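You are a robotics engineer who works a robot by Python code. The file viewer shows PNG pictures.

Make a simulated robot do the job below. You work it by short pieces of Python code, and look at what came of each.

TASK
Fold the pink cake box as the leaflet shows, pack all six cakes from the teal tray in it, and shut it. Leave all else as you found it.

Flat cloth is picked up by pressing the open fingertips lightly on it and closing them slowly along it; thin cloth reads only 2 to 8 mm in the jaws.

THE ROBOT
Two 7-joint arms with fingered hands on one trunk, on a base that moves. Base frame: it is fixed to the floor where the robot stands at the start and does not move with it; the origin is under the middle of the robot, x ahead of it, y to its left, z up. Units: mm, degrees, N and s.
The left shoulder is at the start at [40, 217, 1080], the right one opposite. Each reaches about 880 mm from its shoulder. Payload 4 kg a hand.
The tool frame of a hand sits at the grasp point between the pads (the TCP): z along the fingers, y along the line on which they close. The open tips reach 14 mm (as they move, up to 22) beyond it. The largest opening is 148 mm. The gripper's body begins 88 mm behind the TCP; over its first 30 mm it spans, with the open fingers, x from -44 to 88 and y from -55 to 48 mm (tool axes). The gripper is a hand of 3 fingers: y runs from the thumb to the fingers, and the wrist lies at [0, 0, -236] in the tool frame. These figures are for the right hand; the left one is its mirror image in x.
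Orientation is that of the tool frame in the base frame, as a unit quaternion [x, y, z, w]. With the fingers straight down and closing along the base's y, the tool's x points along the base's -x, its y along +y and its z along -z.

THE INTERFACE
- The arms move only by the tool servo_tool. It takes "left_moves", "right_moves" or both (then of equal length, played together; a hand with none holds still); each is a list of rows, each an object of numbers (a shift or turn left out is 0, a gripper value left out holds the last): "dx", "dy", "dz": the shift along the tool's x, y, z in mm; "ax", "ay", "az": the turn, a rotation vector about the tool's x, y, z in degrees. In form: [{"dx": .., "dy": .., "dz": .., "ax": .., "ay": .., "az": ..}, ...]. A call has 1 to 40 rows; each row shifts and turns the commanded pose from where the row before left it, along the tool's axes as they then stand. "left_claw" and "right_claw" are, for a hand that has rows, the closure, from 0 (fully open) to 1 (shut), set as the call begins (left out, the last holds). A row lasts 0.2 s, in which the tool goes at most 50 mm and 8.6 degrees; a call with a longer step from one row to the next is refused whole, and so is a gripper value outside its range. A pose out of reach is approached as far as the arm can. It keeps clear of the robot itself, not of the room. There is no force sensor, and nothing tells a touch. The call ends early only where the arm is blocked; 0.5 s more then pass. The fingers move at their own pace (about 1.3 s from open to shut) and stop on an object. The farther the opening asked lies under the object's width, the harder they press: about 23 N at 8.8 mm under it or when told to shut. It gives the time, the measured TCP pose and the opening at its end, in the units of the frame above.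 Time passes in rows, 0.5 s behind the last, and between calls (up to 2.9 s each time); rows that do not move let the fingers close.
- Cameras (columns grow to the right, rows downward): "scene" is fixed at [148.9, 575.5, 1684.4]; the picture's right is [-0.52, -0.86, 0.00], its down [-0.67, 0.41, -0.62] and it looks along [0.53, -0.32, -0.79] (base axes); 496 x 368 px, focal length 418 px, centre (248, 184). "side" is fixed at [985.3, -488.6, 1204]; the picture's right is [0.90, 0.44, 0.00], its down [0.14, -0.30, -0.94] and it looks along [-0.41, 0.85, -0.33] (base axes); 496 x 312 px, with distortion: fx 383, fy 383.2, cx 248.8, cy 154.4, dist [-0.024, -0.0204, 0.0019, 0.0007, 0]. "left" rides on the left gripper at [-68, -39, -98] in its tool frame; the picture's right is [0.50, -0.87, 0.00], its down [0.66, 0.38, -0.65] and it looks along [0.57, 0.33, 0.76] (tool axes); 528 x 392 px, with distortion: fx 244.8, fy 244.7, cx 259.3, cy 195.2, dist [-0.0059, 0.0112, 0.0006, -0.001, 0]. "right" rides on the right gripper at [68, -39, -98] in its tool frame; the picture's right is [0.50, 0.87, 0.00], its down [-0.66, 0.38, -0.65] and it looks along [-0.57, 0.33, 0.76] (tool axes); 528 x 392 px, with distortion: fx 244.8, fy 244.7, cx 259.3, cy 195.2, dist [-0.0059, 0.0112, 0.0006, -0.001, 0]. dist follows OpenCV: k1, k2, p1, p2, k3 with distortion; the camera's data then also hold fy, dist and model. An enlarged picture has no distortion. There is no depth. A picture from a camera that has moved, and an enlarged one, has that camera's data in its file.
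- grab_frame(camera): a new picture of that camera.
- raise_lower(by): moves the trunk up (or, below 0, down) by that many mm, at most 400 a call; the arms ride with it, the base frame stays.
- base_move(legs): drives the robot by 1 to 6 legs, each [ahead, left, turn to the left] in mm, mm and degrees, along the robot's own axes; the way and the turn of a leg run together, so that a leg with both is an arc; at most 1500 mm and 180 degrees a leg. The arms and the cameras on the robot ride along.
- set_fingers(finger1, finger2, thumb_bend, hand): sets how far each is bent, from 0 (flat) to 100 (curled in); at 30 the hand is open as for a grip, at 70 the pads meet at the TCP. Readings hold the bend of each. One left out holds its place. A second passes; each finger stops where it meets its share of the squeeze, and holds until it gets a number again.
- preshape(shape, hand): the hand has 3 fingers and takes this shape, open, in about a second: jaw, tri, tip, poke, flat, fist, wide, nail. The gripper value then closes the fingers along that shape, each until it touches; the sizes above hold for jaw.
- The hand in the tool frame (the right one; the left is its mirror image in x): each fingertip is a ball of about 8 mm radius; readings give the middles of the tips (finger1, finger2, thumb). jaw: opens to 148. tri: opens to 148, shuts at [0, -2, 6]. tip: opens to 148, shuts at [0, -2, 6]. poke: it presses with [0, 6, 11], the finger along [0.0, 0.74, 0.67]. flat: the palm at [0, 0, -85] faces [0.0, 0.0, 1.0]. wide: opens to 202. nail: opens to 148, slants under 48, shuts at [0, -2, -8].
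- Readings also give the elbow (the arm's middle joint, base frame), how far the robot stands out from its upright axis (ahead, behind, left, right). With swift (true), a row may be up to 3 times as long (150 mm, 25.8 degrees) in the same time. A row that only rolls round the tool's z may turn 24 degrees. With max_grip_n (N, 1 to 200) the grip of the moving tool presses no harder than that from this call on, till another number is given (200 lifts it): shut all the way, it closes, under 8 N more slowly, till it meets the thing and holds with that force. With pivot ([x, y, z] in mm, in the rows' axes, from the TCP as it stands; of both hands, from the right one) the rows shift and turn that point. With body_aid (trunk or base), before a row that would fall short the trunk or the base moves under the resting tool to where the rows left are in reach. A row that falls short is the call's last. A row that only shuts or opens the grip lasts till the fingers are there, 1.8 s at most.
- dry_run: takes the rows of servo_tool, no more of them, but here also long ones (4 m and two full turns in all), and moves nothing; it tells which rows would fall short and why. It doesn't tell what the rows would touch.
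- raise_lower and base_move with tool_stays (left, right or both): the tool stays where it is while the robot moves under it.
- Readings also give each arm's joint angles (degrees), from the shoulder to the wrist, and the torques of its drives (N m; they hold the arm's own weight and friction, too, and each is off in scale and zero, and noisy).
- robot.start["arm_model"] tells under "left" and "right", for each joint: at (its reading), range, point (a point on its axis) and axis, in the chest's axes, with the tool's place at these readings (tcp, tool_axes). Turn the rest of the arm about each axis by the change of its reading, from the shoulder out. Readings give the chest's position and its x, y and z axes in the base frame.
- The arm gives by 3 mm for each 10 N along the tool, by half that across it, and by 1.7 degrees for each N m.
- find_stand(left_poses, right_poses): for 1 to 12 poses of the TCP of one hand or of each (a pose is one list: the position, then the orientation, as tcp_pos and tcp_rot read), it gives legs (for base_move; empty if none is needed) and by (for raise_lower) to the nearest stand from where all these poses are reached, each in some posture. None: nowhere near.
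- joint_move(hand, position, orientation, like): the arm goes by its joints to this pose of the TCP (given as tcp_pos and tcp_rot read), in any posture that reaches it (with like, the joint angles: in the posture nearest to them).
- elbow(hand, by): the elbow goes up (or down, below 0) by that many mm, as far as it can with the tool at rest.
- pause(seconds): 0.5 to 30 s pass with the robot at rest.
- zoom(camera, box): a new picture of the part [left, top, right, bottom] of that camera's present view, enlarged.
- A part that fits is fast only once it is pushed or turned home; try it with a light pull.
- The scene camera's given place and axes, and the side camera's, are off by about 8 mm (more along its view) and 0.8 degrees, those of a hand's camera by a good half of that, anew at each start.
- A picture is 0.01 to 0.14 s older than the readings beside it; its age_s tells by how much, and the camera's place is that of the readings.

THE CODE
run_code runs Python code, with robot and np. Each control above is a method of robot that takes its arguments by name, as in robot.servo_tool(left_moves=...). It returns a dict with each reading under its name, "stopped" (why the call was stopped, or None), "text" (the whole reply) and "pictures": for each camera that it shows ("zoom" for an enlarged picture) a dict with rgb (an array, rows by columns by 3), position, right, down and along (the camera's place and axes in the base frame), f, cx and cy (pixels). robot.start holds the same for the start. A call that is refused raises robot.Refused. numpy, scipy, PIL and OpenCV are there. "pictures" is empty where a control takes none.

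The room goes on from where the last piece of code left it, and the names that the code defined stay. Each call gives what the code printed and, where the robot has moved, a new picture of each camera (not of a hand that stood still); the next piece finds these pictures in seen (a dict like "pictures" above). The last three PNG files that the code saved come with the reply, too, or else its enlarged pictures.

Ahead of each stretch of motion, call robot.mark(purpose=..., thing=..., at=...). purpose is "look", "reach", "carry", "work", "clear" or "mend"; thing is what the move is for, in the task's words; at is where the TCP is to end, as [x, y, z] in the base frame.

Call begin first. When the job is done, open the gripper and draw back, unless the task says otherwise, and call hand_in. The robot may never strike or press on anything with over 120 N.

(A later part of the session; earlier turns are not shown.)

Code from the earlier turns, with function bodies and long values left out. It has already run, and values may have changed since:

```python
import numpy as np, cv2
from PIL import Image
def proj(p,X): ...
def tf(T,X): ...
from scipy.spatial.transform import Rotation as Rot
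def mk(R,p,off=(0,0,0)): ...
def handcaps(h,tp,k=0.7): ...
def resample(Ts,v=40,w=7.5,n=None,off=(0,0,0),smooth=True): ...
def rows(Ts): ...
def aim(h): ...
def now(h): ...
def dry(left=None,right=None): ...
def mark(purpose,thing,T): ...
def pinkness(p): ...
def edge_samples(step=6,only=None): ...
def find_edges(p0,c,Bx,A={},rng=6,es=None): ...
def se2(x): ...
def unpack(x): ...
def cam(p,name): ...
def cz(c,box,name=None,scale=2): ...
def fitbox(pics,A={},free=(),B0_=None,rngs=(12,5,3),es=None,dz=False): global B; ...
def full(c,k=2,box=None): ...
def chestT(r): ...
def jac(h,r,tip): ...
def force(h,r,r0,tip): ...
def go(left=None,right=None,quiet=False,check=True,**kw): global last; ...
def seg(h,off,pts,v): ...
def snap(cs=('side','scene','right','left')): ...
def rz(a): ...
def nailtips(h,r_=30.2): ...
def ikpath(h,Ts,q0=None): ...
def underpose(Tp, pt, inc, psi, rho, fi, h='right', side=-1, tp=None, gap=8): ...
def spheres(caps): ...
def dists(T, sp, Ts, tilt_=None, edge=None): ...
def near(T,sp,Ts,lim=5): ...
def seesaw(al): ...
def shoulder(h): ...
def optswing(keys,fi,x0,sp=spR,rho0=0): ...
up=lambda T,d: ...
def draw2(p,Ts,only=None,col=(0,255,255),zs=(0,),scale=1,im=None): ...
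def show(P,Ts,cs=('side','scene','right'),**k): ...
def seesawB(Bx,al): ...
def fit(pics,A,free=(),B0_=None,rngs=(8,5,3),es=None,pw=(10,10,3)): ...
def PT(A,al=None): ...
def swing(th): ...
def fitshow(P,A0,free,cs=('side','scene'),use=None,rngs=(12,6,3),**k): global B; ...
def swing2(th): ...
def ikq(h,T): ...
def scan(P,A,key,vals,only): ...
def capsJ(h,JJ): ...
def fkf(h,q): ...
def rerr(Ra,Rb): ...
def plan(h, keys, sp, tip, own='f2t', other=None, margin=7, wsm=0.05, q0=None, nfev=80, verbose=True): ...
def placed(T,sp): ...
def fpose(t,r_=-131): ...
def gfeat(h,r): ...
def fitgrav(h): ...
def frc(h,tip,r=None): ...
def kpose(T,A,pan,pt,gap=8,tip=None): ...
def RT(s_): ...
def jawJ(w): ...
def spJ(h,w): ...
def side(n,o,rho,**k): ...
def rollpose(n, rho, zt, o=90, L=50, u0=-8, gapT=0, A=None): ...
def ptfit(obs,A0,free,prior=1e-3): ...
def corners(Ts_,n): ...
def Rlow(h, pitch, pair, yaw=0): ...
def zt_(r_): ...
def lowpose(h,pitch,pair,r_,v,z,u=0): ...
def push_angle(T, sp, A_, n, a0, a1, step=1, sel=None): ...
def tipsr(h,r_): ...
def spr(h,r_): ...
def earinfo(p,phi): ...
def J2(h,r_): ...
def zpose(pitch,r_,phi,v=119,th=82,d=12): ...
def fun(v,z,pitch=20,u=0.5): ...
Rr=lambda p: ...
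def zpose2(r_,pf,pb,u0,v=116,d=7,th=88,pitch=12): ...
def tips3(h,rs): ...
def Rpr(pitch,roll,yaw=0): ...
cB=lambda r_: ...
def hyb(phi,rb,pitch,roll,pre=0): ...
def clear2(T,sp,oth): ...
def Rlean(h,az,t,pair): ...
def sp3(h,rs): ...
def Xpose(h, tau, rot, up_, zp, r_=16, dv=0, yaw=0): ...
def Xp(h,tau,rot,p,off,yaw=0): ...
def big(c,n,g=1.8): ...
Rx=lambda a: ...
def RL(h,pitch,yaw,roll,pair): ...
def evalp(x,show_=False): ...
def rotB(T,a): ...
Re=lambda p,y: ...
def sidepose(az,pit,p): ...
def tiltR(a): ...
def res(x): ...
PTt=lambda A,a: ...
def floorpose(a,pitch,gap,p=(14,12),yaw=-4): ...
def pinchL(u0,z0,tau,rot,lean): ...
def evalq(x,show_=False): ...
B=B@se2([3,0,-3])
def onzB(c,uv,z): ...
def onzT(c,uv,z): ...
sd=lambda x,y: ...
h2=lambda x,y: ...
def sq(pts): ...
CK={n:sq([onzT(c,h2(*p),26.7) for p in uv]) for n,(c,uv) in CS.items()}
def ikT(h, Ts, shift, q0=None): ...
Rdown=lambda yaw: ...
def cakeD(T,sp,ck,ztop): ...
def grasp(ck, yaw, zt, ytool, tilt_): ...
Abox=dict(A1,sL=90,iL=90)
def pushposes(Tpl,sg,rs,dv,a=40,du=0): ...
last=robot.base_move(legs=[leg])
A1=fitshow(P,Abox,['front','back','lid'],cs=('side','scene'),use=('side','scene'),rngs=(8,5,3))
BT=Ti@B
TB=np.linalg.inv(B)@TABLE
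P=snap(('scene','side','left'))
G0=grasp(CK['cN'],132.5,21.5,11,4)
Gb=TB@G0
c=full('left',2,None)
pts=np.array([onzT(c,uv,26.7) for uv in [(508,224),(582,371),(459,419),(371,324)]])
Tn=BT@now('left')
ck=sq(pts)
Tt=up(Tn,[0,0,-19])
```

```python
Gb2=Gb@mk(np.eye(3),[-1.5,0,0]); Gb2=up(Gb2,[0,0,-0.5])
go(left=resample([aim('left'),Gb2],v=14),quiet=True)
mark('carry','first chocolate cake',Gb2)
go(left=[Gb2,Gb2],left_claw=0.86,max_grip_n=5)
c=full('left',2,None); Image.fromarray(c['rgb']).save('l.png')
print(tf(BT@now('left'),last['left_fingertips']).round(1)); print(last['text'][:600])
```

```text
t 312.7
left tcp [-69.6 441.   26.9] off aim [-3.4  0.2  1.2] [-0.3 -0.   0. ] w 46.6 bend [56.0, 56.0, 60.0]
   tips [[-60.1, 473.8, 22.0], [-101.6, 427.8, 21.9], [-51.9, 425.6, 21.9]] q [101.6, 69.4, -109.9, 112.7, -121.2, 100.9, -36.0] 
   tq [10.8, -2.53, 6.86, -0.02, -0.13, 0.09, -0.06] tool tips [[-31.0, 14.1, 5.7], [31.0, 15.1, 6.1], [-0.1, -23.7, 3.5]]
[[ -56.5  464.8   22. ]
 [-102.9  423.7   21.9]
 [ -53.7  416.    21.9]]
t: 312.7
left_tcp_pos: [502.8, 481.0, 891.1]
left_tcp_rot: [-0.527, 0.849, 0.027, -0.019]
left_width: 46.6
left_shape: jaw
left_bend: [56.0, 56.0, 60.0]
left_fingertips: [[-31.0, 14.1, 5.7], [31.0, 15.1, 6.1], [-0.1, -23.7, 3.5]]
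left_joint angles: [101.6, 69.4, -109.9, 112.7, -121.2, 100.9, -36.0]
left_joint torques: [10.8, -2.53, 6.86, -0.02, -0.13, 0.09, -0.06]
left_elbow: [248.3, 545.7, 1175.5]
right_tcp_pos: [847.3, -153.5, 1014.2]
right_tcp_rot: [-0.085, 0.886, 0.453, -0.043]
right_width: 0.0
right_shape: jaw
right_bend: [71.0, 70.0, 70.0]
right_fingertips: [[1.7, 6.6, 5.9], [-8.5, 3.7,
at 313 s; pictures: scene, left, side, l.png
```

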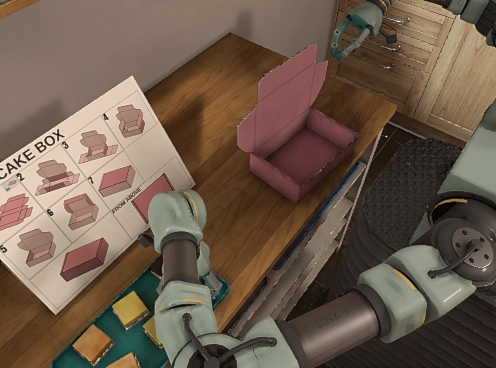

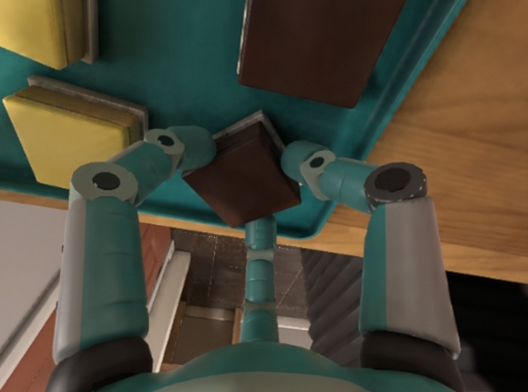

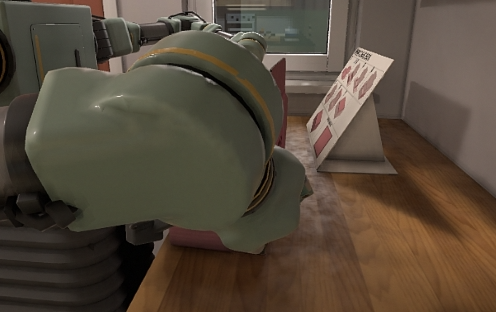

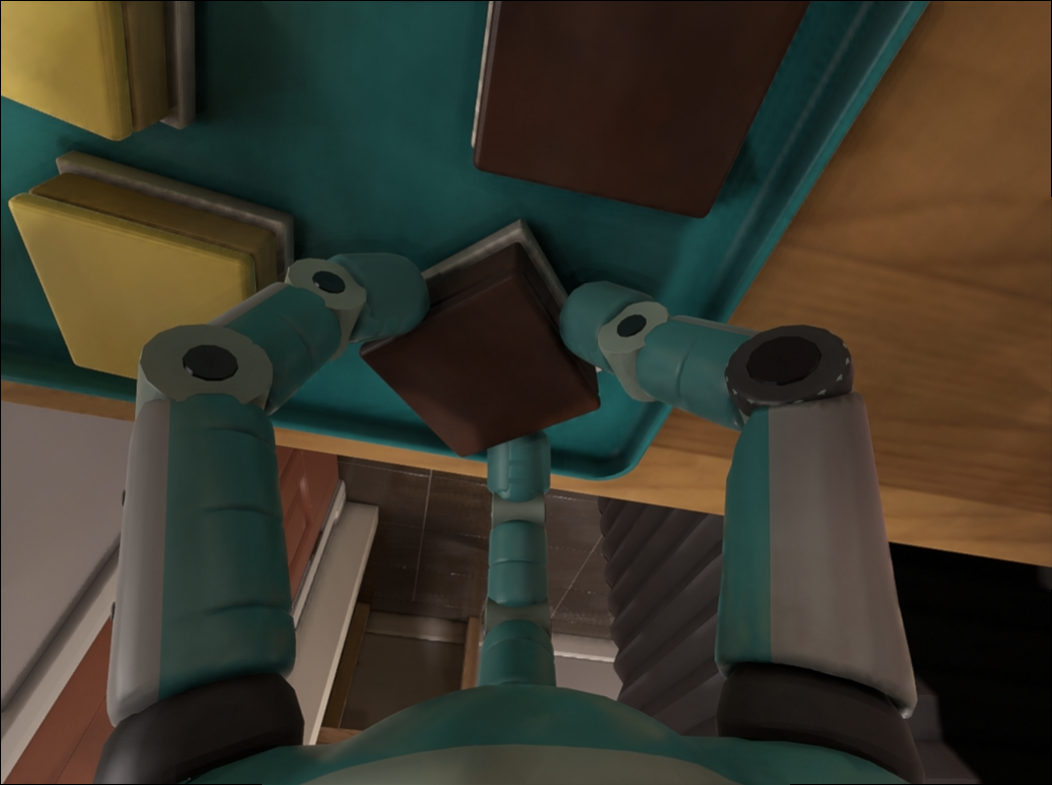

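```python
pts=np.array([onzT(c,uv,26.7) for uv in [(518,271),(601,407),(463,457),(359,353)]]); print(pts.round(1),sq(pts).round(1))
Tn=BT@now('left'); print(tf(np.linalg.inv(Tn),pts).round(1))
print(Abox,A1)
TsB=PT(Abox)
Tpl=grasp(np.r_[45.5,-44,0],0,18.8,8.3,4)
spg=spheres(handcaps('left',np.array(last['left_fingertips']),0.55))
print(near(Tpl,spg,TsB,12))
for dv in (0,-4,-8):
    print(dv,near(up(Tpl,[0,dv,0]),spg,TsB,8),near(up(Tpl,[0,dv,0]),sp3('left',(42,42,42)) if callable(sp3) else spg,TsB,8))
```

```text
[[ -36.   437.8   26.7]
 [ -72.6  406.2   26.7]
 [-104.7  441.3   26.7]
 [ -68.8  473.4   26.7]] [-70.5 439.6  41.9  48.1]
[[-27.8 -19.3  -1.2]
 [ 20.5 -17.9  -0.9]
 [ 20.5  29.6   2.2]
 [-27.7  29.    2. ]]
{'back': 90.7, 'lid': -0.8, 'front': 86.5, 'eFR': 90, 'eBR': 90, 'eFL': 90, 'eBL': 90, 'oR': 90, 'sR': 90, 'iR': 90, 'oL': 90, 'sL': 90, 'iL': 90} {'back': 90.3, 'lid': -0.4, 'front': 87.6, 'eFR': 90, 'eBR': 90, 'eFL': 90, 'eBL': 90, 'oR': 90, 'sR': 90, 'iR': 90, 'oL': 90, 'sL': 90, 'iL': 90}
{('f0t', 'base'): 11.0, ('f1t', 'base'): 10.6, ('f2t', 'base'): 10.3, ('f0p', 'back'): 0.4, ('f0m', 'back'): 1.4, ('f0t', 'back'): 6.5, ('f1p', 'back'): 0.4, ('f1m', 'back'): 1.4, ('f1t', 'back'): 6.4, ('f0p', 'lid'): 0.3, ('f0m', 'lid'): 1.3, ('palm', 'lid'): 9.2, ('f1p', 'lid'): 0.4, ('f1m', 'lid'): 1.4, ('wrist', 'lid'): 7.4, ('wrist', 'tuck'): 2.1, ('f0p', 'eBR'): 8.6, ('f0m', 'eBR'): 9.6, ('f0p', 'dR'): 5.5, ('f0m', 'dR'): 6.5, ('f0p', 'oR'): 10.6, ('f0m', 'oR'): 11.6, ('f0p', 'sR'): 4.1, ('f0m', 'sR'): 5.1, ('f0p', 'iR'): 4.1, ('f0m', 'iR'): 5.1}
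0 {('f0p', 'back'): 0.4, ('f0m', 'back'): 1.4, ('f0t', 'back'): 6.5, ('f1p', 'back'): 0.4, ('f1m', 'back'): 1.4, ('f1t', 'back'): 6.4, ('f0p', 'lid'): 0.3, ('f0m', 'lid'): 1.3, ('f1p', 'lid'): 0.4, ('f1m', 'lid'): 1.4, ('wrist', 'lid'): 7.4, ('wrist', 'tuck'): 2.1, ('f0p', 'dR'): 5.5, ('f0m', 'dR'): 6.5, ('f0p', 'sR'): 4.1, ('f0m', 'sR'): 5.1, ('f0p', 'iR'): 4.1, ('f0m', 'iR'): 5.1} {('f2t', 'base'): 6.6, ('f0p', 'back'): -0.9, ('f0m', 'back'): -0.1, ('f0t', 'back'): 3.3, ('f1p', 'back'): -0.9, ('f1m', 'back'): -0.1, ('f1t', 'back'): 3.3, ('f0p', 'lid'): -1.3, ('f0m', 'lid'): -0.3, ('f1p', 'lid'): -1.3, ('f1m', 'lid'): -0.3, ('wrist', 'lid'): 7.4, ('wrist', 'tuck'): 2.1, ('f0p', 'eBR'): 6.1, ('f0m', 'eBR'): 7.1, ('f0p', 'dR'): 2.1, ('f0m', 'dR'): 3.1, ('f0p', 'oR'): 7.7, ('f0p', 'sR'): 1.2, ('f0m', 'sR'): 2.2, ('f0p', 'iR'): 1.2, ('f0m', 'iR'): 2.2}
-4 {('f0p', 'back'): 0.4, ('f0m', 'back'): 1.4, ('f0t', 'back'): 6.5, ('f1p', 'back'): 0.4, ('f1m', 'back'): 1.4, ('f1t', 'back'): 6.4, ('f0p', 'lid'): 0.3, ('f0m', 'lid'): 1.3, ('f1p', 'lid'): 0.4, ('f1m', 'lid'): 1.4, ('wrist', 'lid'): 7.4, ('wrist', 'tuck'): 2.1, ('f0p', 'eBR'): 4.7, ('f0m', 'eBR'): 5.7, ('f0p', 'dR'): 2.9, ('f0m', 'dR'): 3.9, ('f0p', 'oR'): 6.6, ('f0m', 'oR'): 7.6, ('f0p', 'sR'): 0.1, ('f0m', 'sR'): 1.1, ('f0p', 'iR'): 0.1, ('f0m', 'iR'): 1.1} {('f2t', 'base'): 6.6, ('f0p', 'back'): -0.9, ('f0m', 'back'): -0.1, ('f0t', 'back'): 3.3, ('f1p', 'back'): -0.9, ('f1m', 'back'): -0.1, ('f1t', 'back'): 3.3, ('f0p', 'lid'): -1.3, ('f0m', 'lid'): -0.3, ('f1p', 'lid'): -1.3, ('f1m', 'lid'): -0.3, ('wrist', 'lid'): 7.4, ('wrist', 'tuck'): 2.1, ('f0p', 'eBR'): 2.4, ('f0m', 'eBR'): 3.1, ('f0p', 'dR'): -0.1, ('f0m', 'dR'): 0.9, ('f0p', 'oR'): 3.7, ('f0m', 'oR'): 4.7, ('f0p', 'sR'): -2.6, ('f0m', 'sR'): -1.6, ('f0p', 'iR'):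 -2.6, ('f0m', 'iR'): -1.6, ('f0t', 'iR'): 6.3}
-8 {('f0p', 'back'): 0.4, ('f0m', 'back'): 1.4, ('f0t', 'back'): 6.5, ('f1p', 'back'): 0.4, ('f1m', 'back'): 1.4, ('f1t', 'back'): 6.4, ('f0p', 'lid'): 0.3, ('f0m', 'lid'): 1.3, ('f1p', 'lid'): 0.4, ('f1m', 'lid'): 1.4, ('wrist', 'lid'): 7.4, ('wrist', 'tuck'): 2.1, ('f0p', 'eBR'): 0.9, ('f0m', 'eBR'): 1.9, ('f0p', 'dR'): 1.1, ('f0m', 'dR'): 2.1, ('f0p', 'oR'): 2.6, ('f0m', 'oR'): 3.6, ('f0p', 'sR'): -3.9, ('f0m', 'sR'): -2.9, ('f0p', 'iR'): -3.9, ('f0m', 'iR'): -2.9, ('f0t', 'iR'): 8.0} {('f2t', 'base'): 6.6, ('f0p', 'back'): -0.9, ('f0m', 'back'): -0.1, ('f0t', 'back'): 3.3, ('f1p', 'back'): -0.9, ('f1m', 'back'): -0.1, ('f1t', 'back'): 3.3, ('f0p', 'lid'): -1.3, ('f0m', 'lid'): -0.3, ('f1p', 'lid'): -1.3, ('f1m', 'lid'): -0.3, ('wrist', 'lid'): 7.4, ('wrist', 'tuck'): 2.1, ('f0p', 'eBR'): -1.1, ('f0m', 'eBR'): -0.9, ('f0t', 'eBR'): 6.3, ('f0p', 'dR'): -1.2, ('f0m', 'dR'): -0.2, ('f0p', 'oR'): -0.2, ('f0m', 'oR'): 0.8, ('f0p', 'sR'): -6.4, ('f0m', 'sR'): -5.4, ('f0p', 'iR'): -6.4, ('f0m', 'iR'): -5.4, ('f0t', 'iR'): 2.3}
at 313 s; pictures: none, as the robot has not moved
```

```python
def yawof(T): y=T[:3,1]; return np.degrees(np.arctan2(y[1],y[0]))
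def Rty(yaw,ti): return grasp(np.zeros(3),yaw,0,0,ti)[:3,:3]
def carry(T0,Tpl,ti0,ti1,zstop=30,zc=112):
    y0=yawof(T0); y0=y0 if y0>-30 else y0+360; y1=yawof(Tpl); p0=T0[:3,3]; p1=Tpl[:3,3]
    K=[T0,up(T0,[0,0,12]),mk(Rty(y0+(y1-y0)*.04,ti0),p0+[2,-12,48]),
       mk(Rty(y0+(y1-y0)*.35,ti0),[p0[0]*.7+.3*min(p1[0],0),p0[1]-.35*(p0[1]-170),zc-8]),
       mk(Rty(y0+(y1-y0)*.9,ti1),[p0[0]*.2+.8*min(p1[0],0),190,zc+2]),
       mk(Rty(y1,ti1),[min(p1[0],0)*.6+p1[0]*.4-4,max(p1[1]+22,52),zc]),
       mk(Tpl[:3,:3],[p1[0]-7,p1[1]+(2 if p1[1]<20 else -1),88]),up(Tpl,[-3,0,zstop])]
    return resample(K,v=[12,25,38,42,40,28,18],w=8)
def chk(Ts,sp,TsB,lim=6,cake=None):
    o={}
    for T in Ts:
        for k,v in near(T,sp,TsB,lim).items(): o[k]=min(o.get(k,99),v)
    return o
def withcake(sp,yc,zb=24.5):
    g=[(x,y+yc,z) for x in np.linspace(-25,25,6) for y in np.linspace(-25,25,6) for z in (zb-2,)]
    return (np.r_[sp[0],g],np.r_[sp[1],np.full(len(g),2.)],np.r_[sp[2],['cake']*len(g)])
Tpl=grasp(np.r_[44.5,-42,0],0,19.5,8.3,6)
path=carry(aim('left'),Tpl,4,6)
print(len(path)); print(np.array([T[:3,3] for T in path]).round(0).tolist())
print(chk(path,withcake(spg,8.3),TsB,8)); print(near(Tpl,spg,TsB,6)); print(ikpath('left',path[::3]+[Tpl]))
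```

```text
28
[[-66.0, 441.0, 26.0], [-66.0, 441.0, 37.0], [-65.0, 435.0, 62.0], [-63.0, 424.0, 78.0], [-61.0, 412.0, 86.0], [-58.0, 397.0, 93.0], [-54.0, 380.0, 98.0], [-50.0, 364.0, 101.0], [-47.0, 348.0, 104.0], [-43.0, 333.0, 106.0], [-40.0, 319.0, 107.0], [-37.0, 305.0, 109.0], [-34.0, 292.0, 110.0], [-31.0, 278.0, 111.0], [-28.0, 264.0, 112.0], [-25.0, 248.0, 113.0], [-21.0, 230.0, 114.0], [-17.0, 210.0, 114.0], [-13.0, 187.0, 114.0], [-7.0, 153.0, 114.0], [0.0, 110.0, 113.0], [7.0, 68.0, 112.0], [13.0, 35.0, 111.0], [19.0, 1.0, 106.0], [25.0, -27.0, 98.0], [29.0, -40.0, 88.0], [31.0, -41.0, 74.0], [33.0, -42.0, 54.0]]
{('cake', 'table'): 3.1, ('cake', 'lid'): 7.6, ('cake', 'back'): 3.9, ('f0p', 'lid'): 6.0, ('f1p', 'lid'): 6.1, ('f0m', 'lid'): 7.0, ('f1m', 'lid'): 7.1}
{('f0p', 'back'): 3.1, ('f0m', 'back'): 4.1, ('f1p', 'back'): 3.2, ('f1m', 'back'): 4.2, ('f0p', 'lid'): 3.0, ('f0m', 'lid'): 4.0, ('f1p', 'lid'): 3.0, ('f1m', 'lid'): 4.0}
[[ 101.   68. -110.  111. -121.  100.  -36.    0.]
 [ 109.   67. -110.  113. -119.  108.  -46.    0.]
 [ 111.   61. -110.  116. -117.  107.  -61.    0.]
 [ 112.   55. -109.  119. -115.  104.  -74.    0.]
 [ 112.   50. -109.  121. -114.  101.  -89.    0.]
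 [ 112.   44. -108.  121. -112.   97. -105.    0.]
 [ 111.   35. -106.  119. -111.   93. -119.    0.]
 [ 109.   17. -103.  108. -109.   92. -122.    0.]
 [ 106.    2. -102.   94. -108.   92. -123.    0.]
 [ 101.   -1. -105.   91. -111.   89. -122.    0.]
 [  98.   -2. -106.   90. -113.   87. -121.    0.]]
at 313 s; pictures: none, as the robot has not moved
```

```python
mark('carry','first chocolate cake',Tpl)
go(left=path)
P=snap(('scene','left')); Image.fromarray(P['left']['rgb']).save('l.png'); Image.fromarray(P['scene']['rgb']).save('s.png')
```

```text
t 319.3
left tcp [ 29.5 -46.1  53.4] off aim [-3.2 -4.1 -0.1] [-0.2  0.1  0.3] w 46.6 bend [56.0, 56.0, 60.0]
   tips [[44.3, -77.0, 49.3], [45.0, -15.0, 48.8], [6.3, -46.3, 47.5]] q [102.1, -1.7, -105.0, 92.0, -110.2, 87.7, -119.4] 
   tq [16.81, 2.2, 6.88, -1.75, -0.14, 0.1, -0.08] tool tips [[-31.0, 14.1, 5.7], [31.0, 15.1, 6.1], [-0.1, -23.7, 3.5]]
at 319 s; pictures: scene, left, side, l.png, s.png
```

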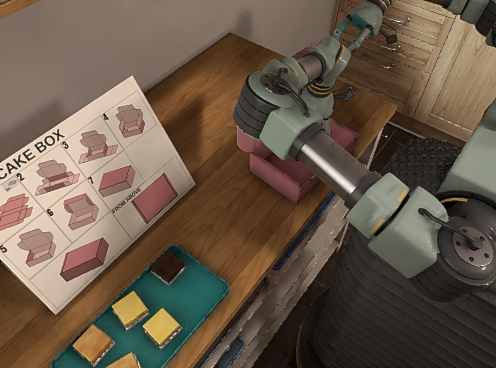

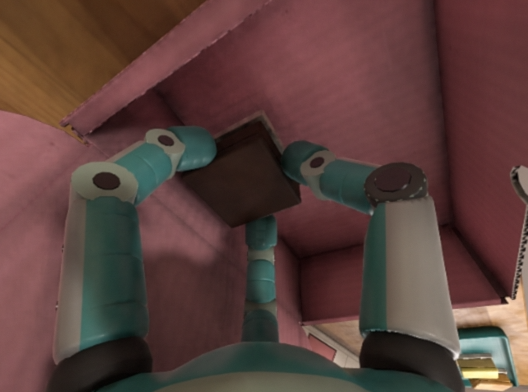

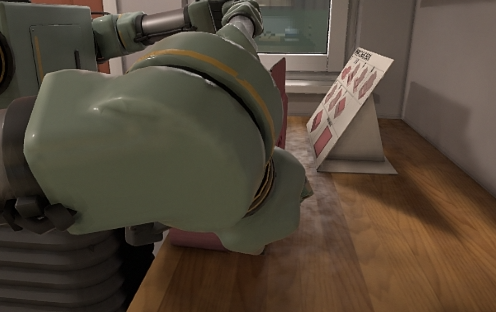

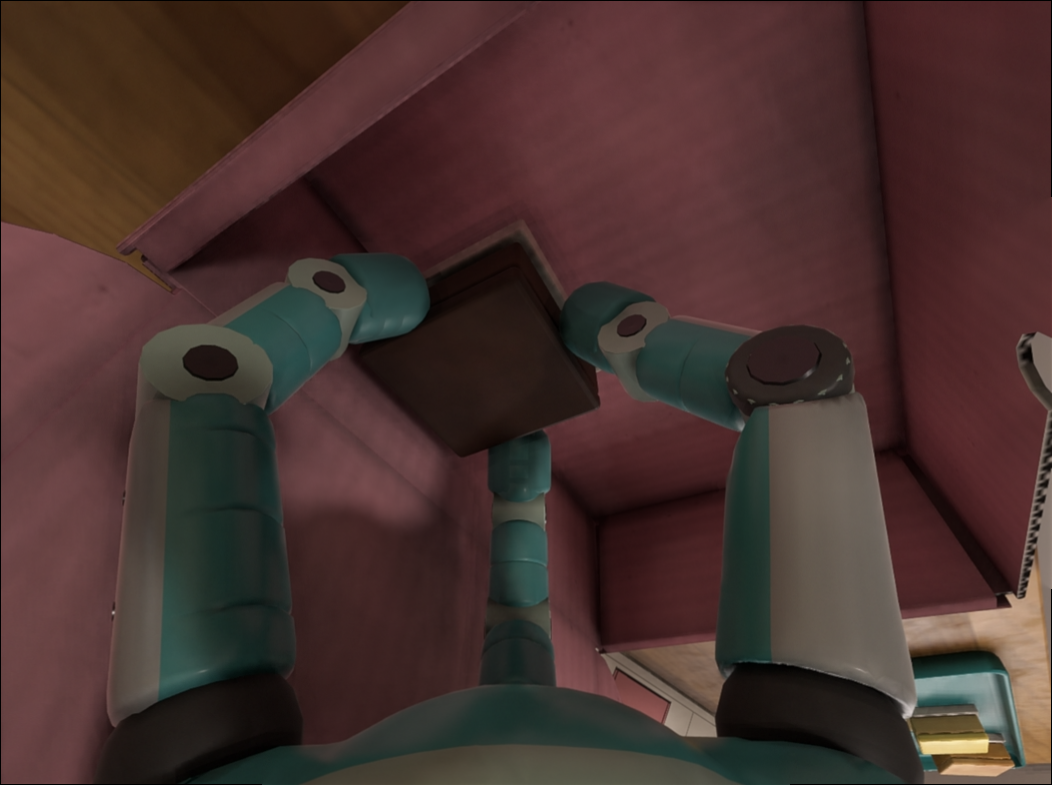

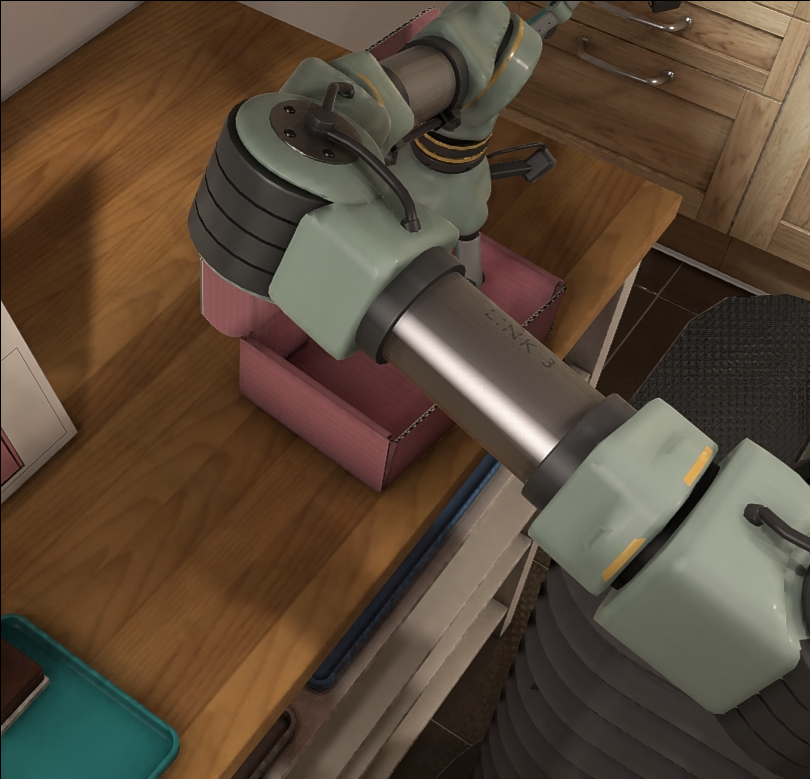

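```python
c=P['left']
print('elbow',tf(np.linalg.inv(B),last['left_elbow']).round(0),'wrist',tf(now('left'),[0,0,-236]).round(0))
for n,uv,z in [('BR floor',(305,178),0),('BL floor',(598,519),0),('FL floor',(900,449),0),('front edge',(864,5),0),('R floor edge',(530,8),0),('BR top inner',(168,272),69)]:
    print(n,onzB(c,uv,z).round(1))
show(P,PT(Abox),('left','scene'))
```

```text
elbow [-57. 225. 358.] wrist [  5. -45. 288.]
BR floor [  73.8 -109.1    0. ]
BL floor [ 70.6 105.9   0. ]
FL floor [-73.4 105.8   0. ]
front edge [-75.1 -71.9   0. ]
R floor edge [  -7.5 -110.4    0. ]
BR top inner [  68.7 -114.7   69. ]
at 319 s; pictures: a.png, b.png
```

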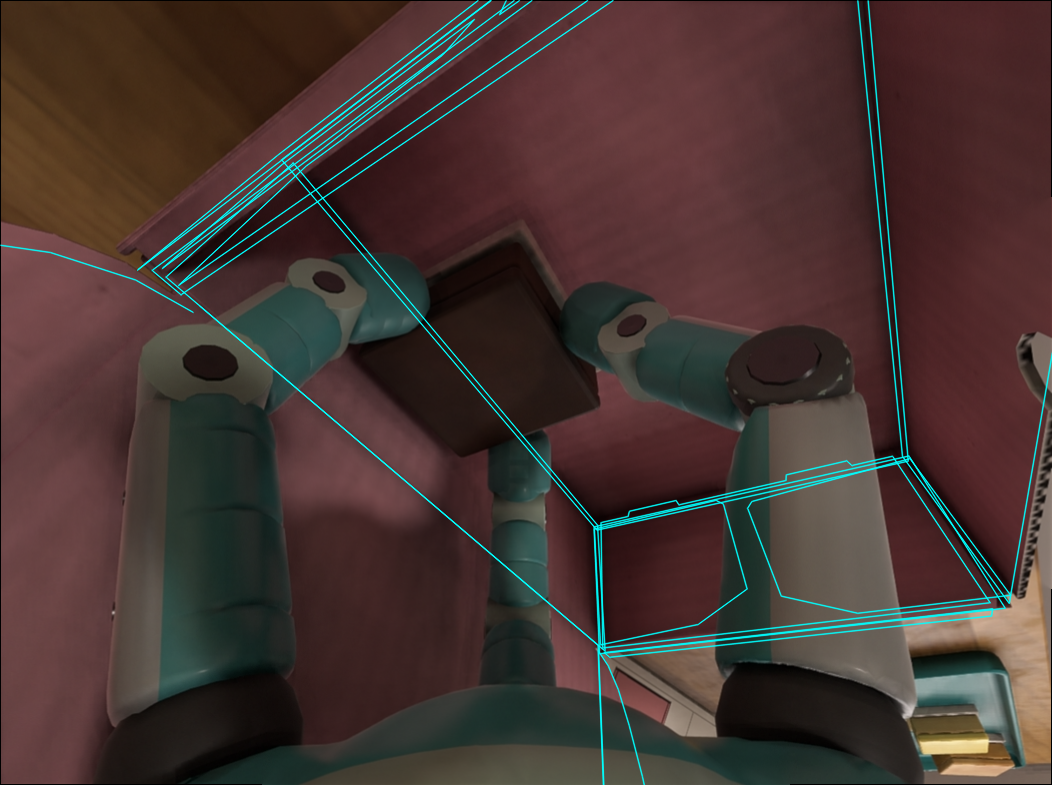

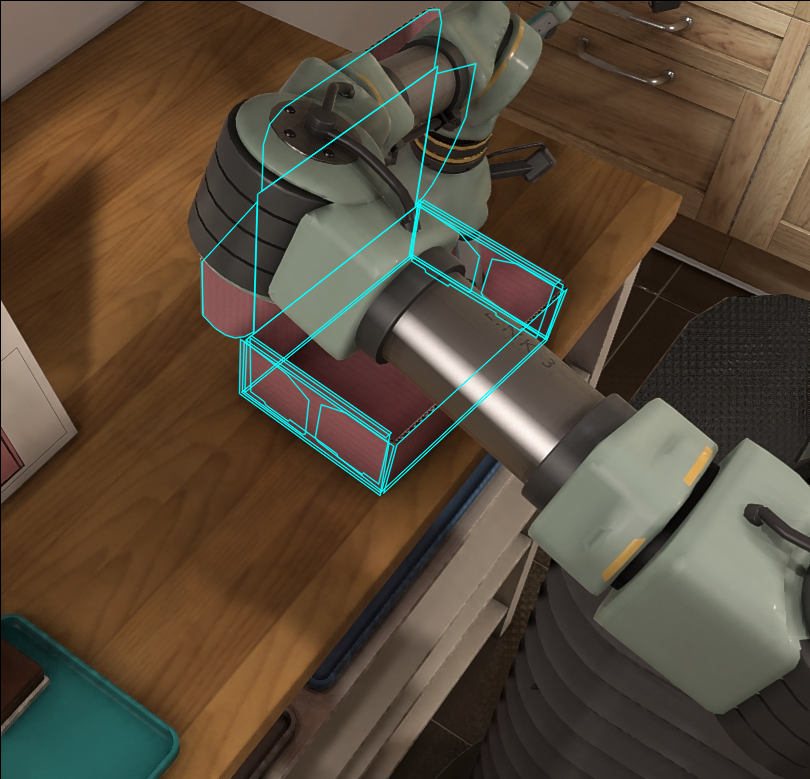

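```python
Tp=up(Tpl,[2.5,3,0])
go(left=resample([aim('left'),up(Tp,[0,0,8]),Tp],v=[16,8]))
go(left=[Tp,Tp],left_claw=0.54)
c=full('left',2,None); Image.fromarray(c['rgb']).save('l.png')
```

```text
t 320.3
left tcp [ 35.8 -39.5  24.8] off aim [-2.4 -0.5  1.3] [-0.1 -0.  -0. ] w 46.7 bend [56.0, 56.0, 60.0]
   tips [[50.4, -70.6, 20.7], [51.4, -8.6, 20.3], [12.6, -39.7, 18.8]] q [99.3, -1.4, -107.0, 91.3, -111.9, 85.4, -119.4] 
   tq [15.87, 0.76, 6.43, -0.74, -0.14, -0.1, 0.0] tool tips [[-31.0, 14.1, 5.7], [31.0, 15.1, 6.1], [-0.1, -23.7, 3.5]]
t 321.3
left tcp [ 36.  -41.2  23.9] off aim [-2.1 -2.2  0.4] [-0.   0.  -0.3] w 68.5 bend [51.0, 51.0, 52.0]
   tips [[57.6, -78.4, 20.4], [58.5, -5.1, 20.1], [-4.7, -40.7, 14.5]] q [99.2, -1.4, -107.1, 91.3, -111.9, 85.3, -119.3] 
   tq [16.79, 1.97, 6.67, -1.29, -0.12, 0.04, -0.04] tool tips [[-37.1, 21.2, 5.8], [36.2, 21.8, 6.1], [0.3, -41.5, 5.1]]
at 321 s; pictures: scene, left, side, l.png
```

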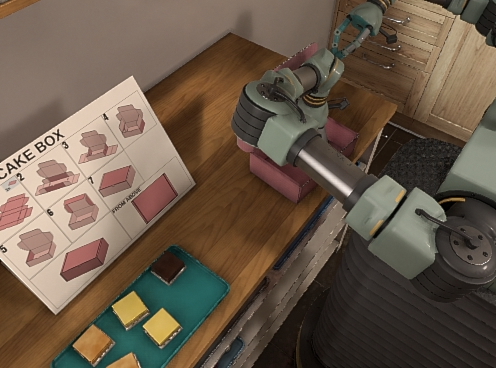

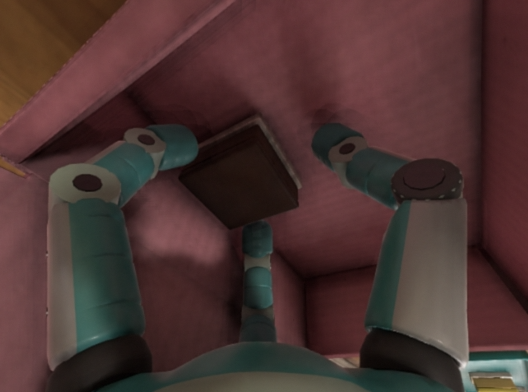

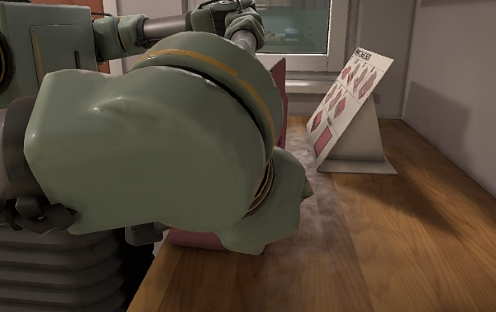

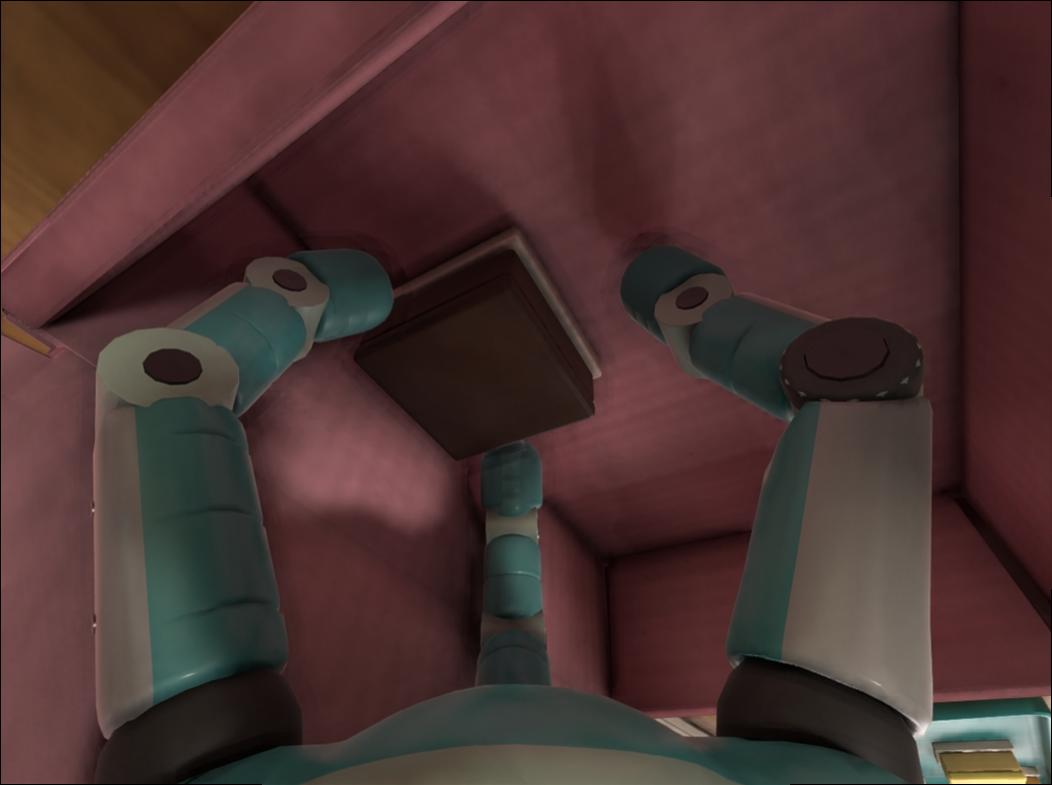

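```python
def cakeB(c,uvs,z=24): 
    pts=np.array([onzB(c,uv,z) for uv in uvs]); return sq(pts)
ck=cakeB(c,[(511,279),(596,413),(458,461),(354,358)]); print(ck.round(1))
for n,uv,z in [('BR floor',(250,176),0),('BL floor',(608,559),0),('FL floor',(958,493),0),('front edge',(958,5),0),('R floor edge',(468,8),0)]:
    print(n,onzB(c,uv,z).round(1))
ckA=np.r_[45,-40.5,0]
tps=np.array(last['left_fingertips']); spo=spheres(handcaps('left',tps,0.55))
def nudge(T0,sg,ck,vend,tps,a=40,yaw=0,back=0,du=0):
    i=0 if sg>0 else 1; tp_=tps[i]; R=rz(yaw)@Rot.from_euler('y',-back,degrees=True).as_matrix()@Rx(sg*a)@T0[:3,:3]
    p1=np.array([ck[0]+du,ck[1]-sg*35.5,17]); p2=np.array([ck[0]+du,vend-sg*32.5,16.5])
    return resample([T0,mk(R,p1,tp_),mk(R,p2,tp_)],v=[10,9],w=8,off=tp_),tp_
for a in (30,35,40):
    pa,tp_=nudge(now('left'),-1,ckA,-74,tps,a,du=-1)
    print(a,len(pa),chk(pa,spo,TsB,6),[cakeD(T,spo,np.r_[ckA[0],min(ckA[1],tf(T,tp_)[1]-32.5),0],24) for T in pa]); print(ikpath('left',pa[::3]))
```

```text
[ 45.5 -40.1  -0.3  49.2]
BR floor [  72.  -110.1    0. ]
BL floor [ 70.1 107.    0. ]
FL floor [-74.1 110.1   0. ]
front edge [-74.2 -63.    0. ]
R floor edge [   5.  -109.4    0. ]
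30 9 {('f0p', 'back'): 1.9, ('f0m', 'back'): 2.0, ('f0t', 'back'): 4.4, ('f1p', 'back'): 1.5, ('f1m', 'back'): 1.8, ('f1t', 'back'): 4.2, ('f0p', 'lid'): 1.0, ('f0m', 'lid'): 2.0, ('f1p', 'lid'): 0.8, ('f1m', 'lid'): 1.8, ('f0p', 'dR'): 5.5, ('f0p', 'sR'): 3.9, ('f0m', 'sR'): -3.2, ('f0p', 'iR'): 3.9, ('f0m', 'iR'): -3.2, ('f0m', 'eBR'): 3.1, ('f0t', 'eBR'): -0.3, ('f0m', 'oR'): 1.9, ('f0t', 'oR'): 2.2, ('f0t', 'sR'): -4.1, ('f0t', 'iR'): -4.3} [(3.3, 'f1t'), (3.4, 'f1t'), (3.4, 'f1t'), (3.3, 'f1t'), (3.2, 'f1t'), (0.3, 'f1t'), (0.3, 'f1t'), (0.3, 'f1t'), (0.3, 'f1t')]
[[  99.   -2. -107.   90. -112.   85. -120.    0.]
 [  90.   16.  -97.  105. -115.   69. -114.    0.]
 [  86.   18.  -94.  106. -115.   65. -113.    0.]]
35 10 {('f0p', 'back'): 1.9, ('f0m', 'back'): 2.0, ('f0t', 'back'): 4.4, ('f1p', 'back'): 1.5, ('f1m', 'back'): 1.8, ('f1t', 'back'): 4.2, ('f0p', 'lid'): 1.0, ('f0m', 'lid'): 2.0, ('f1p', 'lid'): 0.8, ('f1m', 'lid'): 1.8, ('f0p', 'dR'): 5.5, ('f0p', 'sR'): 3.9, ('f0m', 'sR'): 4.2, ('f0p', 'iR'): 3.9, ('f0m', 'iR'): 4.2, ('f0t', 'eBR'): 3.2, ('f0t', 'oR'): 5.7, ('f0t', 'sR'): -0.1, ('f0t', 'iR'): -0.8} [(3.3, 'f1t'), (3.3, 'f1t'), (3.3, 'f1t'), (3.3, 'f1t'), (3.3, 'f1t'), (3.0, 'f1t'), (0.3, 'f1t'), (0.3, 'f1t'), (0.3, 'f1t'), (0.3, 'f1t')]
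[[  99.   -2. -107.   90. -112.   85. -120.    0.]
 [  90.   15.  -97.  104. -115.   70. -114.    0.]
 [  84.   22.  -92.  108. -113.   61. -115.    0.]
 [  83.   17.  -92.  105. -115.   61. -112.    0.]]
40 11 {('f0p', 'back'): 1.9, ('f0m', 'back'): 2.0, ('f0t', 'back'): 4.4, ('f1p', 'back'): 1.5, ('f1m', 'back'): 1.8, ('f1t', 'back'): 4.2, ('f0p', 'lid'): 1.0, ('f0m', 'lid'): 2.0, ('f1p', 'lid'): 0.8, ('f1m', 'lid'): 1.8, ('f0p', 'dR'): 5.5, ('f0p', 'sR'): 3.9, ('f0m', 'sR'): 4.9, ('f0p', 'iR'): 3.9, ('f0m', 'iR'): 4.9, ('f0t', 'sR'): 3.4, ('f0t', 'iR'): 3.1} [(3.3, 'f1t'), (3.3, 'f1t'), (3.3, 'f1t'), (3.3, 'f1t'), (3.3, 'f1t'), (3.3, 'f1t'), (2.6, 'f1t'), (0.3, 'f1t'), (0.3, 'f1t'), (0.3, 'f1t'), (0.3, 'f1t')]
[[  99.   -2. -107.   90. -112.   85. -120.    0.]
 [  91.   14.  -98.  104. -114.   71. -114.    0.]
 [  81.   25.  -90.  109. -111.   56. -117.    0.]
 [  81.   22.  -90.  107. -113.   57. -114.    0.]]
at 321 s; pictures: none, as the robot has not moved
```

```python
pa,tp_=nudge(aim('left'),-1,ckA+[2,1.5,0],-72.5,tps,42,du=-0.5)
mark('work','first chocolate cake',pa[-1])
go(left=pa)
c=full('left',2,None); big(c,'l',1.5) if False else Image.fromarray(np.clip(c['rgb']*1.5,0,255).astype(np.uint8)).save('l.png')
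Image.fromarray(snap(('scene',))['scene']['rgb']).save('s.png')
```

```text
t 323.8
left tcp [ 21.1 -65.6  44.9] off aim [-3.1 -1.2  1.4] [0.2 0.1 0. ] w 68.5 bend [51.0, 51.0, 52.0]
   tips [[42.8, -95.6, 67.0], [43.4, -41.1, 17.9], [-19.6, -71.6, 37.7]] q [79.6, 20.9, -88.8, 107.7, -114.4, 56.2, -112.7] 
   tq [16.48, -0.79, 7.45, 0.73, -0.04, -0.44, 0.08] tool tips [[-37.1, 21.2, 5.8], [36.2, 21.8, 6.1], [0.3, -41.5, 5.1]]
at 324 s; pictures: scene, left, side, l.png, s.png
```

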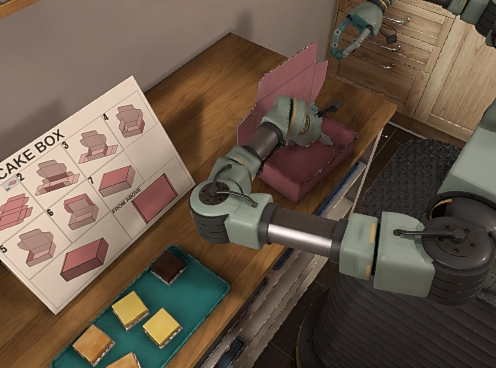

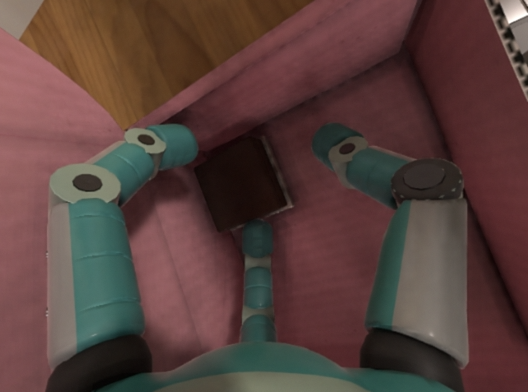

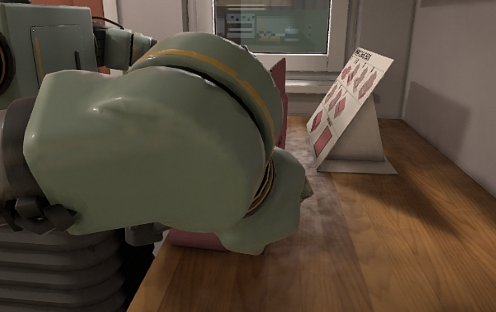

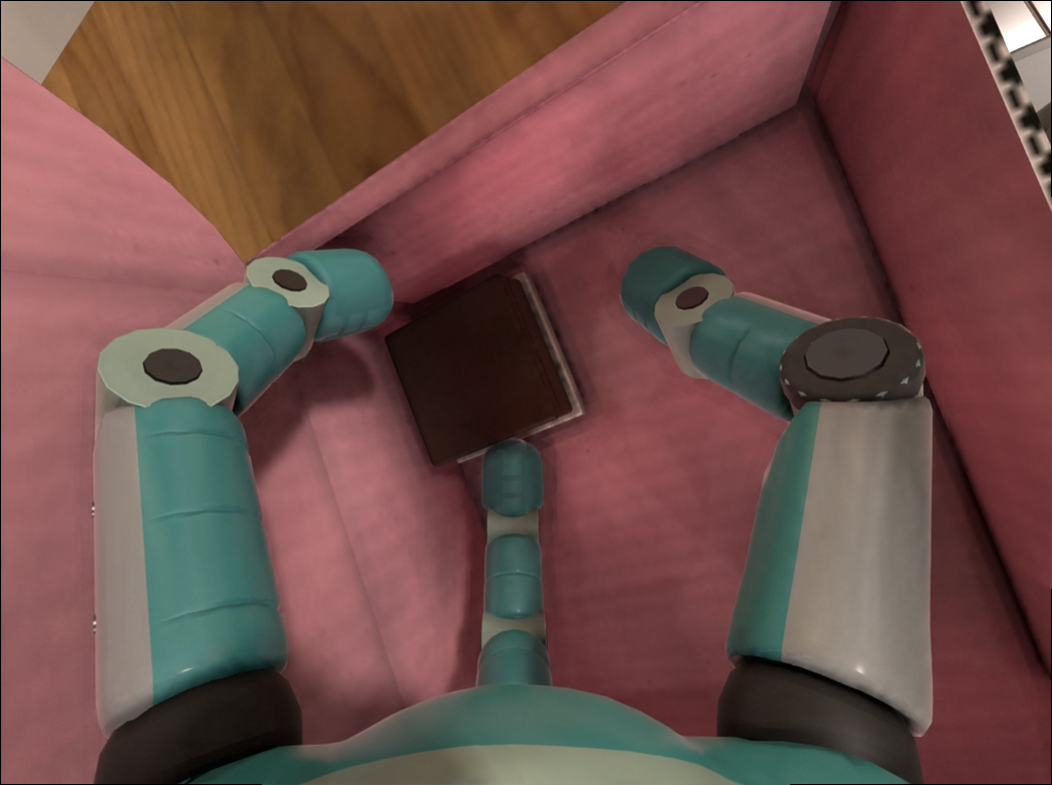

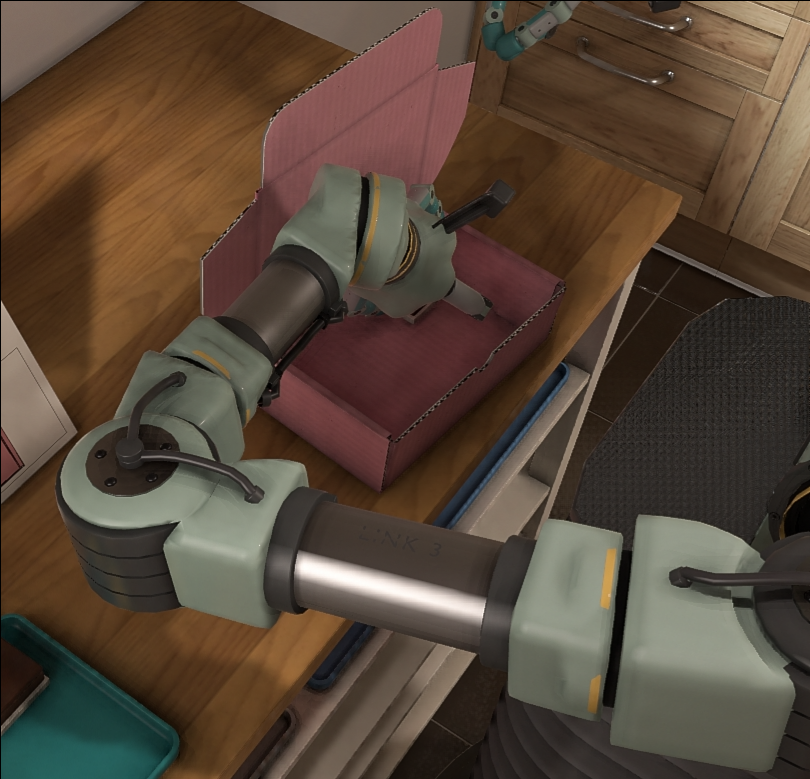

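```python
ck=cakeB(c,[(497,277),(559,415),(434,467),(384,340)]); print(ck.round(1))
for n,uv,z in [('FR floor',(806,99),0),('R floor edge',(600,208),0)]: print(n,onzB(c,uv,z).round(1))
PLACED={'cN':ck}
def reach(T0,G,ti,zh=19,out=None):
    y1=yawof(G); p0=T0[:3,3]; p1=G[:3,3]
    K=[T0]+(out or [])
    pl=K[-1][:3,3]; y0=yawof(K[-1])
    K+=[mk(Rty(y0+(y1-y0)*.25,ti),[pl[0]*.6+p1[0]*.4-5,200,112]),mk(Rty(y0+(y1-y0)*.85,ti),[p1[0]-2,p1[1]-.3*(p1[1]-200),92]),up(G,[0,-2,44]),up(G,[0,0,zh])]
    return K
G=TB@grasp(CK['tN'],66.9,21.5,10,4)
T0=aim('left'); z=T0[:3,2]
out=[mk(T0[:3,:3],T0[:3,3]+[-3,14,10]),mk(Rx(-26)@Rty(0,4),[10,-10,88]),mk(Rx(-8)@Rty(4,4),[0,70,112])]
K=reach(T0,G,4,out=out); pa=resample(K,v=[16,30,42,44,42,30,18],w=8)
print(len(pa),np.array([T[:3,3] for T in pa]).round(0).tolist()); print(chk(pa,spo,TsB,10)); print(ikpath('left',pa[::3]+[G]))
print([ (n,cakeD(BT@G,spr('left',44),CK[n],26.7)) for n in CK if n!='cN'])
```

```text
[ 47.3 -73.5   3.5  48.5]
FR floor [ -71.9 -111.9    0. ]
R floor edge [  -8.9 -111.2    0. ]
23 [[24.0, -64.0, 44.0], [22.0, -52.0, 52.0], [17.0, -36.0, 67.0], [11.0, -15.0, 85.0], [7.0, 12.0, 98.0], [3.0, 47.0, 109.0], [-3.0, 84.0, 112.0], [-17.0, 124.0, 112.0], [-33.0, 165.0, 112.0], [-46.0, 205.0, 112.0], [-56.0, 246.0, 111.0], [-67.0, 288.0, 110.0], [-77.0, 330.0, 107.0], [-85.0, 371.0, 104.0], [-93.0, 411.0, 100.0], [-98.0, 449.0, 97.0], [-100.0, 484.0, 93.0], [-100.0, 519.0, 89.0], [-99.0, 556.0, 85.0], [-99.0, 589.0, 81.0], [-98.0, 610.0, 75.0], [-98.0, 616.0, 65.0], [-98.0, 617.0, 45.0]]
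{('f1t', 'base'): 8.2, ('f0t', 'sR'): 6.3, ('f0t', 'iR'): 6.3}
[[  79.   21.  -89.  106. -113.   56. -114.    0.]
 [  92.   22.  -92.  109. -108.   71. -117.    0.]
 [ 106.   24. -100.  112. -106.   88. -119.    0.]
 [ 112.   39. -106.  125. -110.   95. -110.    0.]
 [ 116.   60. -112.  128. -114.  101. -113.    0.]
 [ 120.   76. -117.  120. -121.  108. -122.    0.]
 [ 121.   82. -119.  104. -125.  109. -133.    0.]
 [ 118.   82. -120.   92. -123.  104. -137.    0.]
 [ 112.   82. -121.   92. -120.   96. -132.    0.]]
[('cF', (118.1, 'cam')), ('yN', (5.7, 'f2m')), ('yF', (45.8, 'f0m')), ('tF', (6.0, 'f0m')), ('tN', (5.6, 'f0t'))]
at 324 s; pictures: none, as the robot has not moved
```

```python
mark('reach','near toffee cake',G)
go(left=pa,left_claw=0.513)
P=snap(('scene','left')); c=P['left']; Image.fromarray(P['left']['rgb']).save('l.png'); Image.fromarray(P['scene']['rgb']).save('s.png')
```

```text
t 329.5
left tcp [-99.1 615.5  43.6] off aim [-0.9 -1.  -1.6] [-0. -0. -0.] w 71.5 bend [51.0, 51.0, 51.0]
   tips [[-56.9, 625.8, 39.1], [-129.1, 647.4, 39.5], [-111.9, 574.1, 33.8]] q [114.9, 83.2, -120.0, 94.0, -122.4, 100.5, -133.8] 
   tq [8.56, -7.89, 7.1, -0.26, -0.18, 0.2, 0.03] tool tips [[-37.5, 21.6, 6.1], [37.9, 21.5, 5.6], [0.3, -43.9, 6.8]]
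at 330 s; pictures: scene, left, side, l.png, s.png
```

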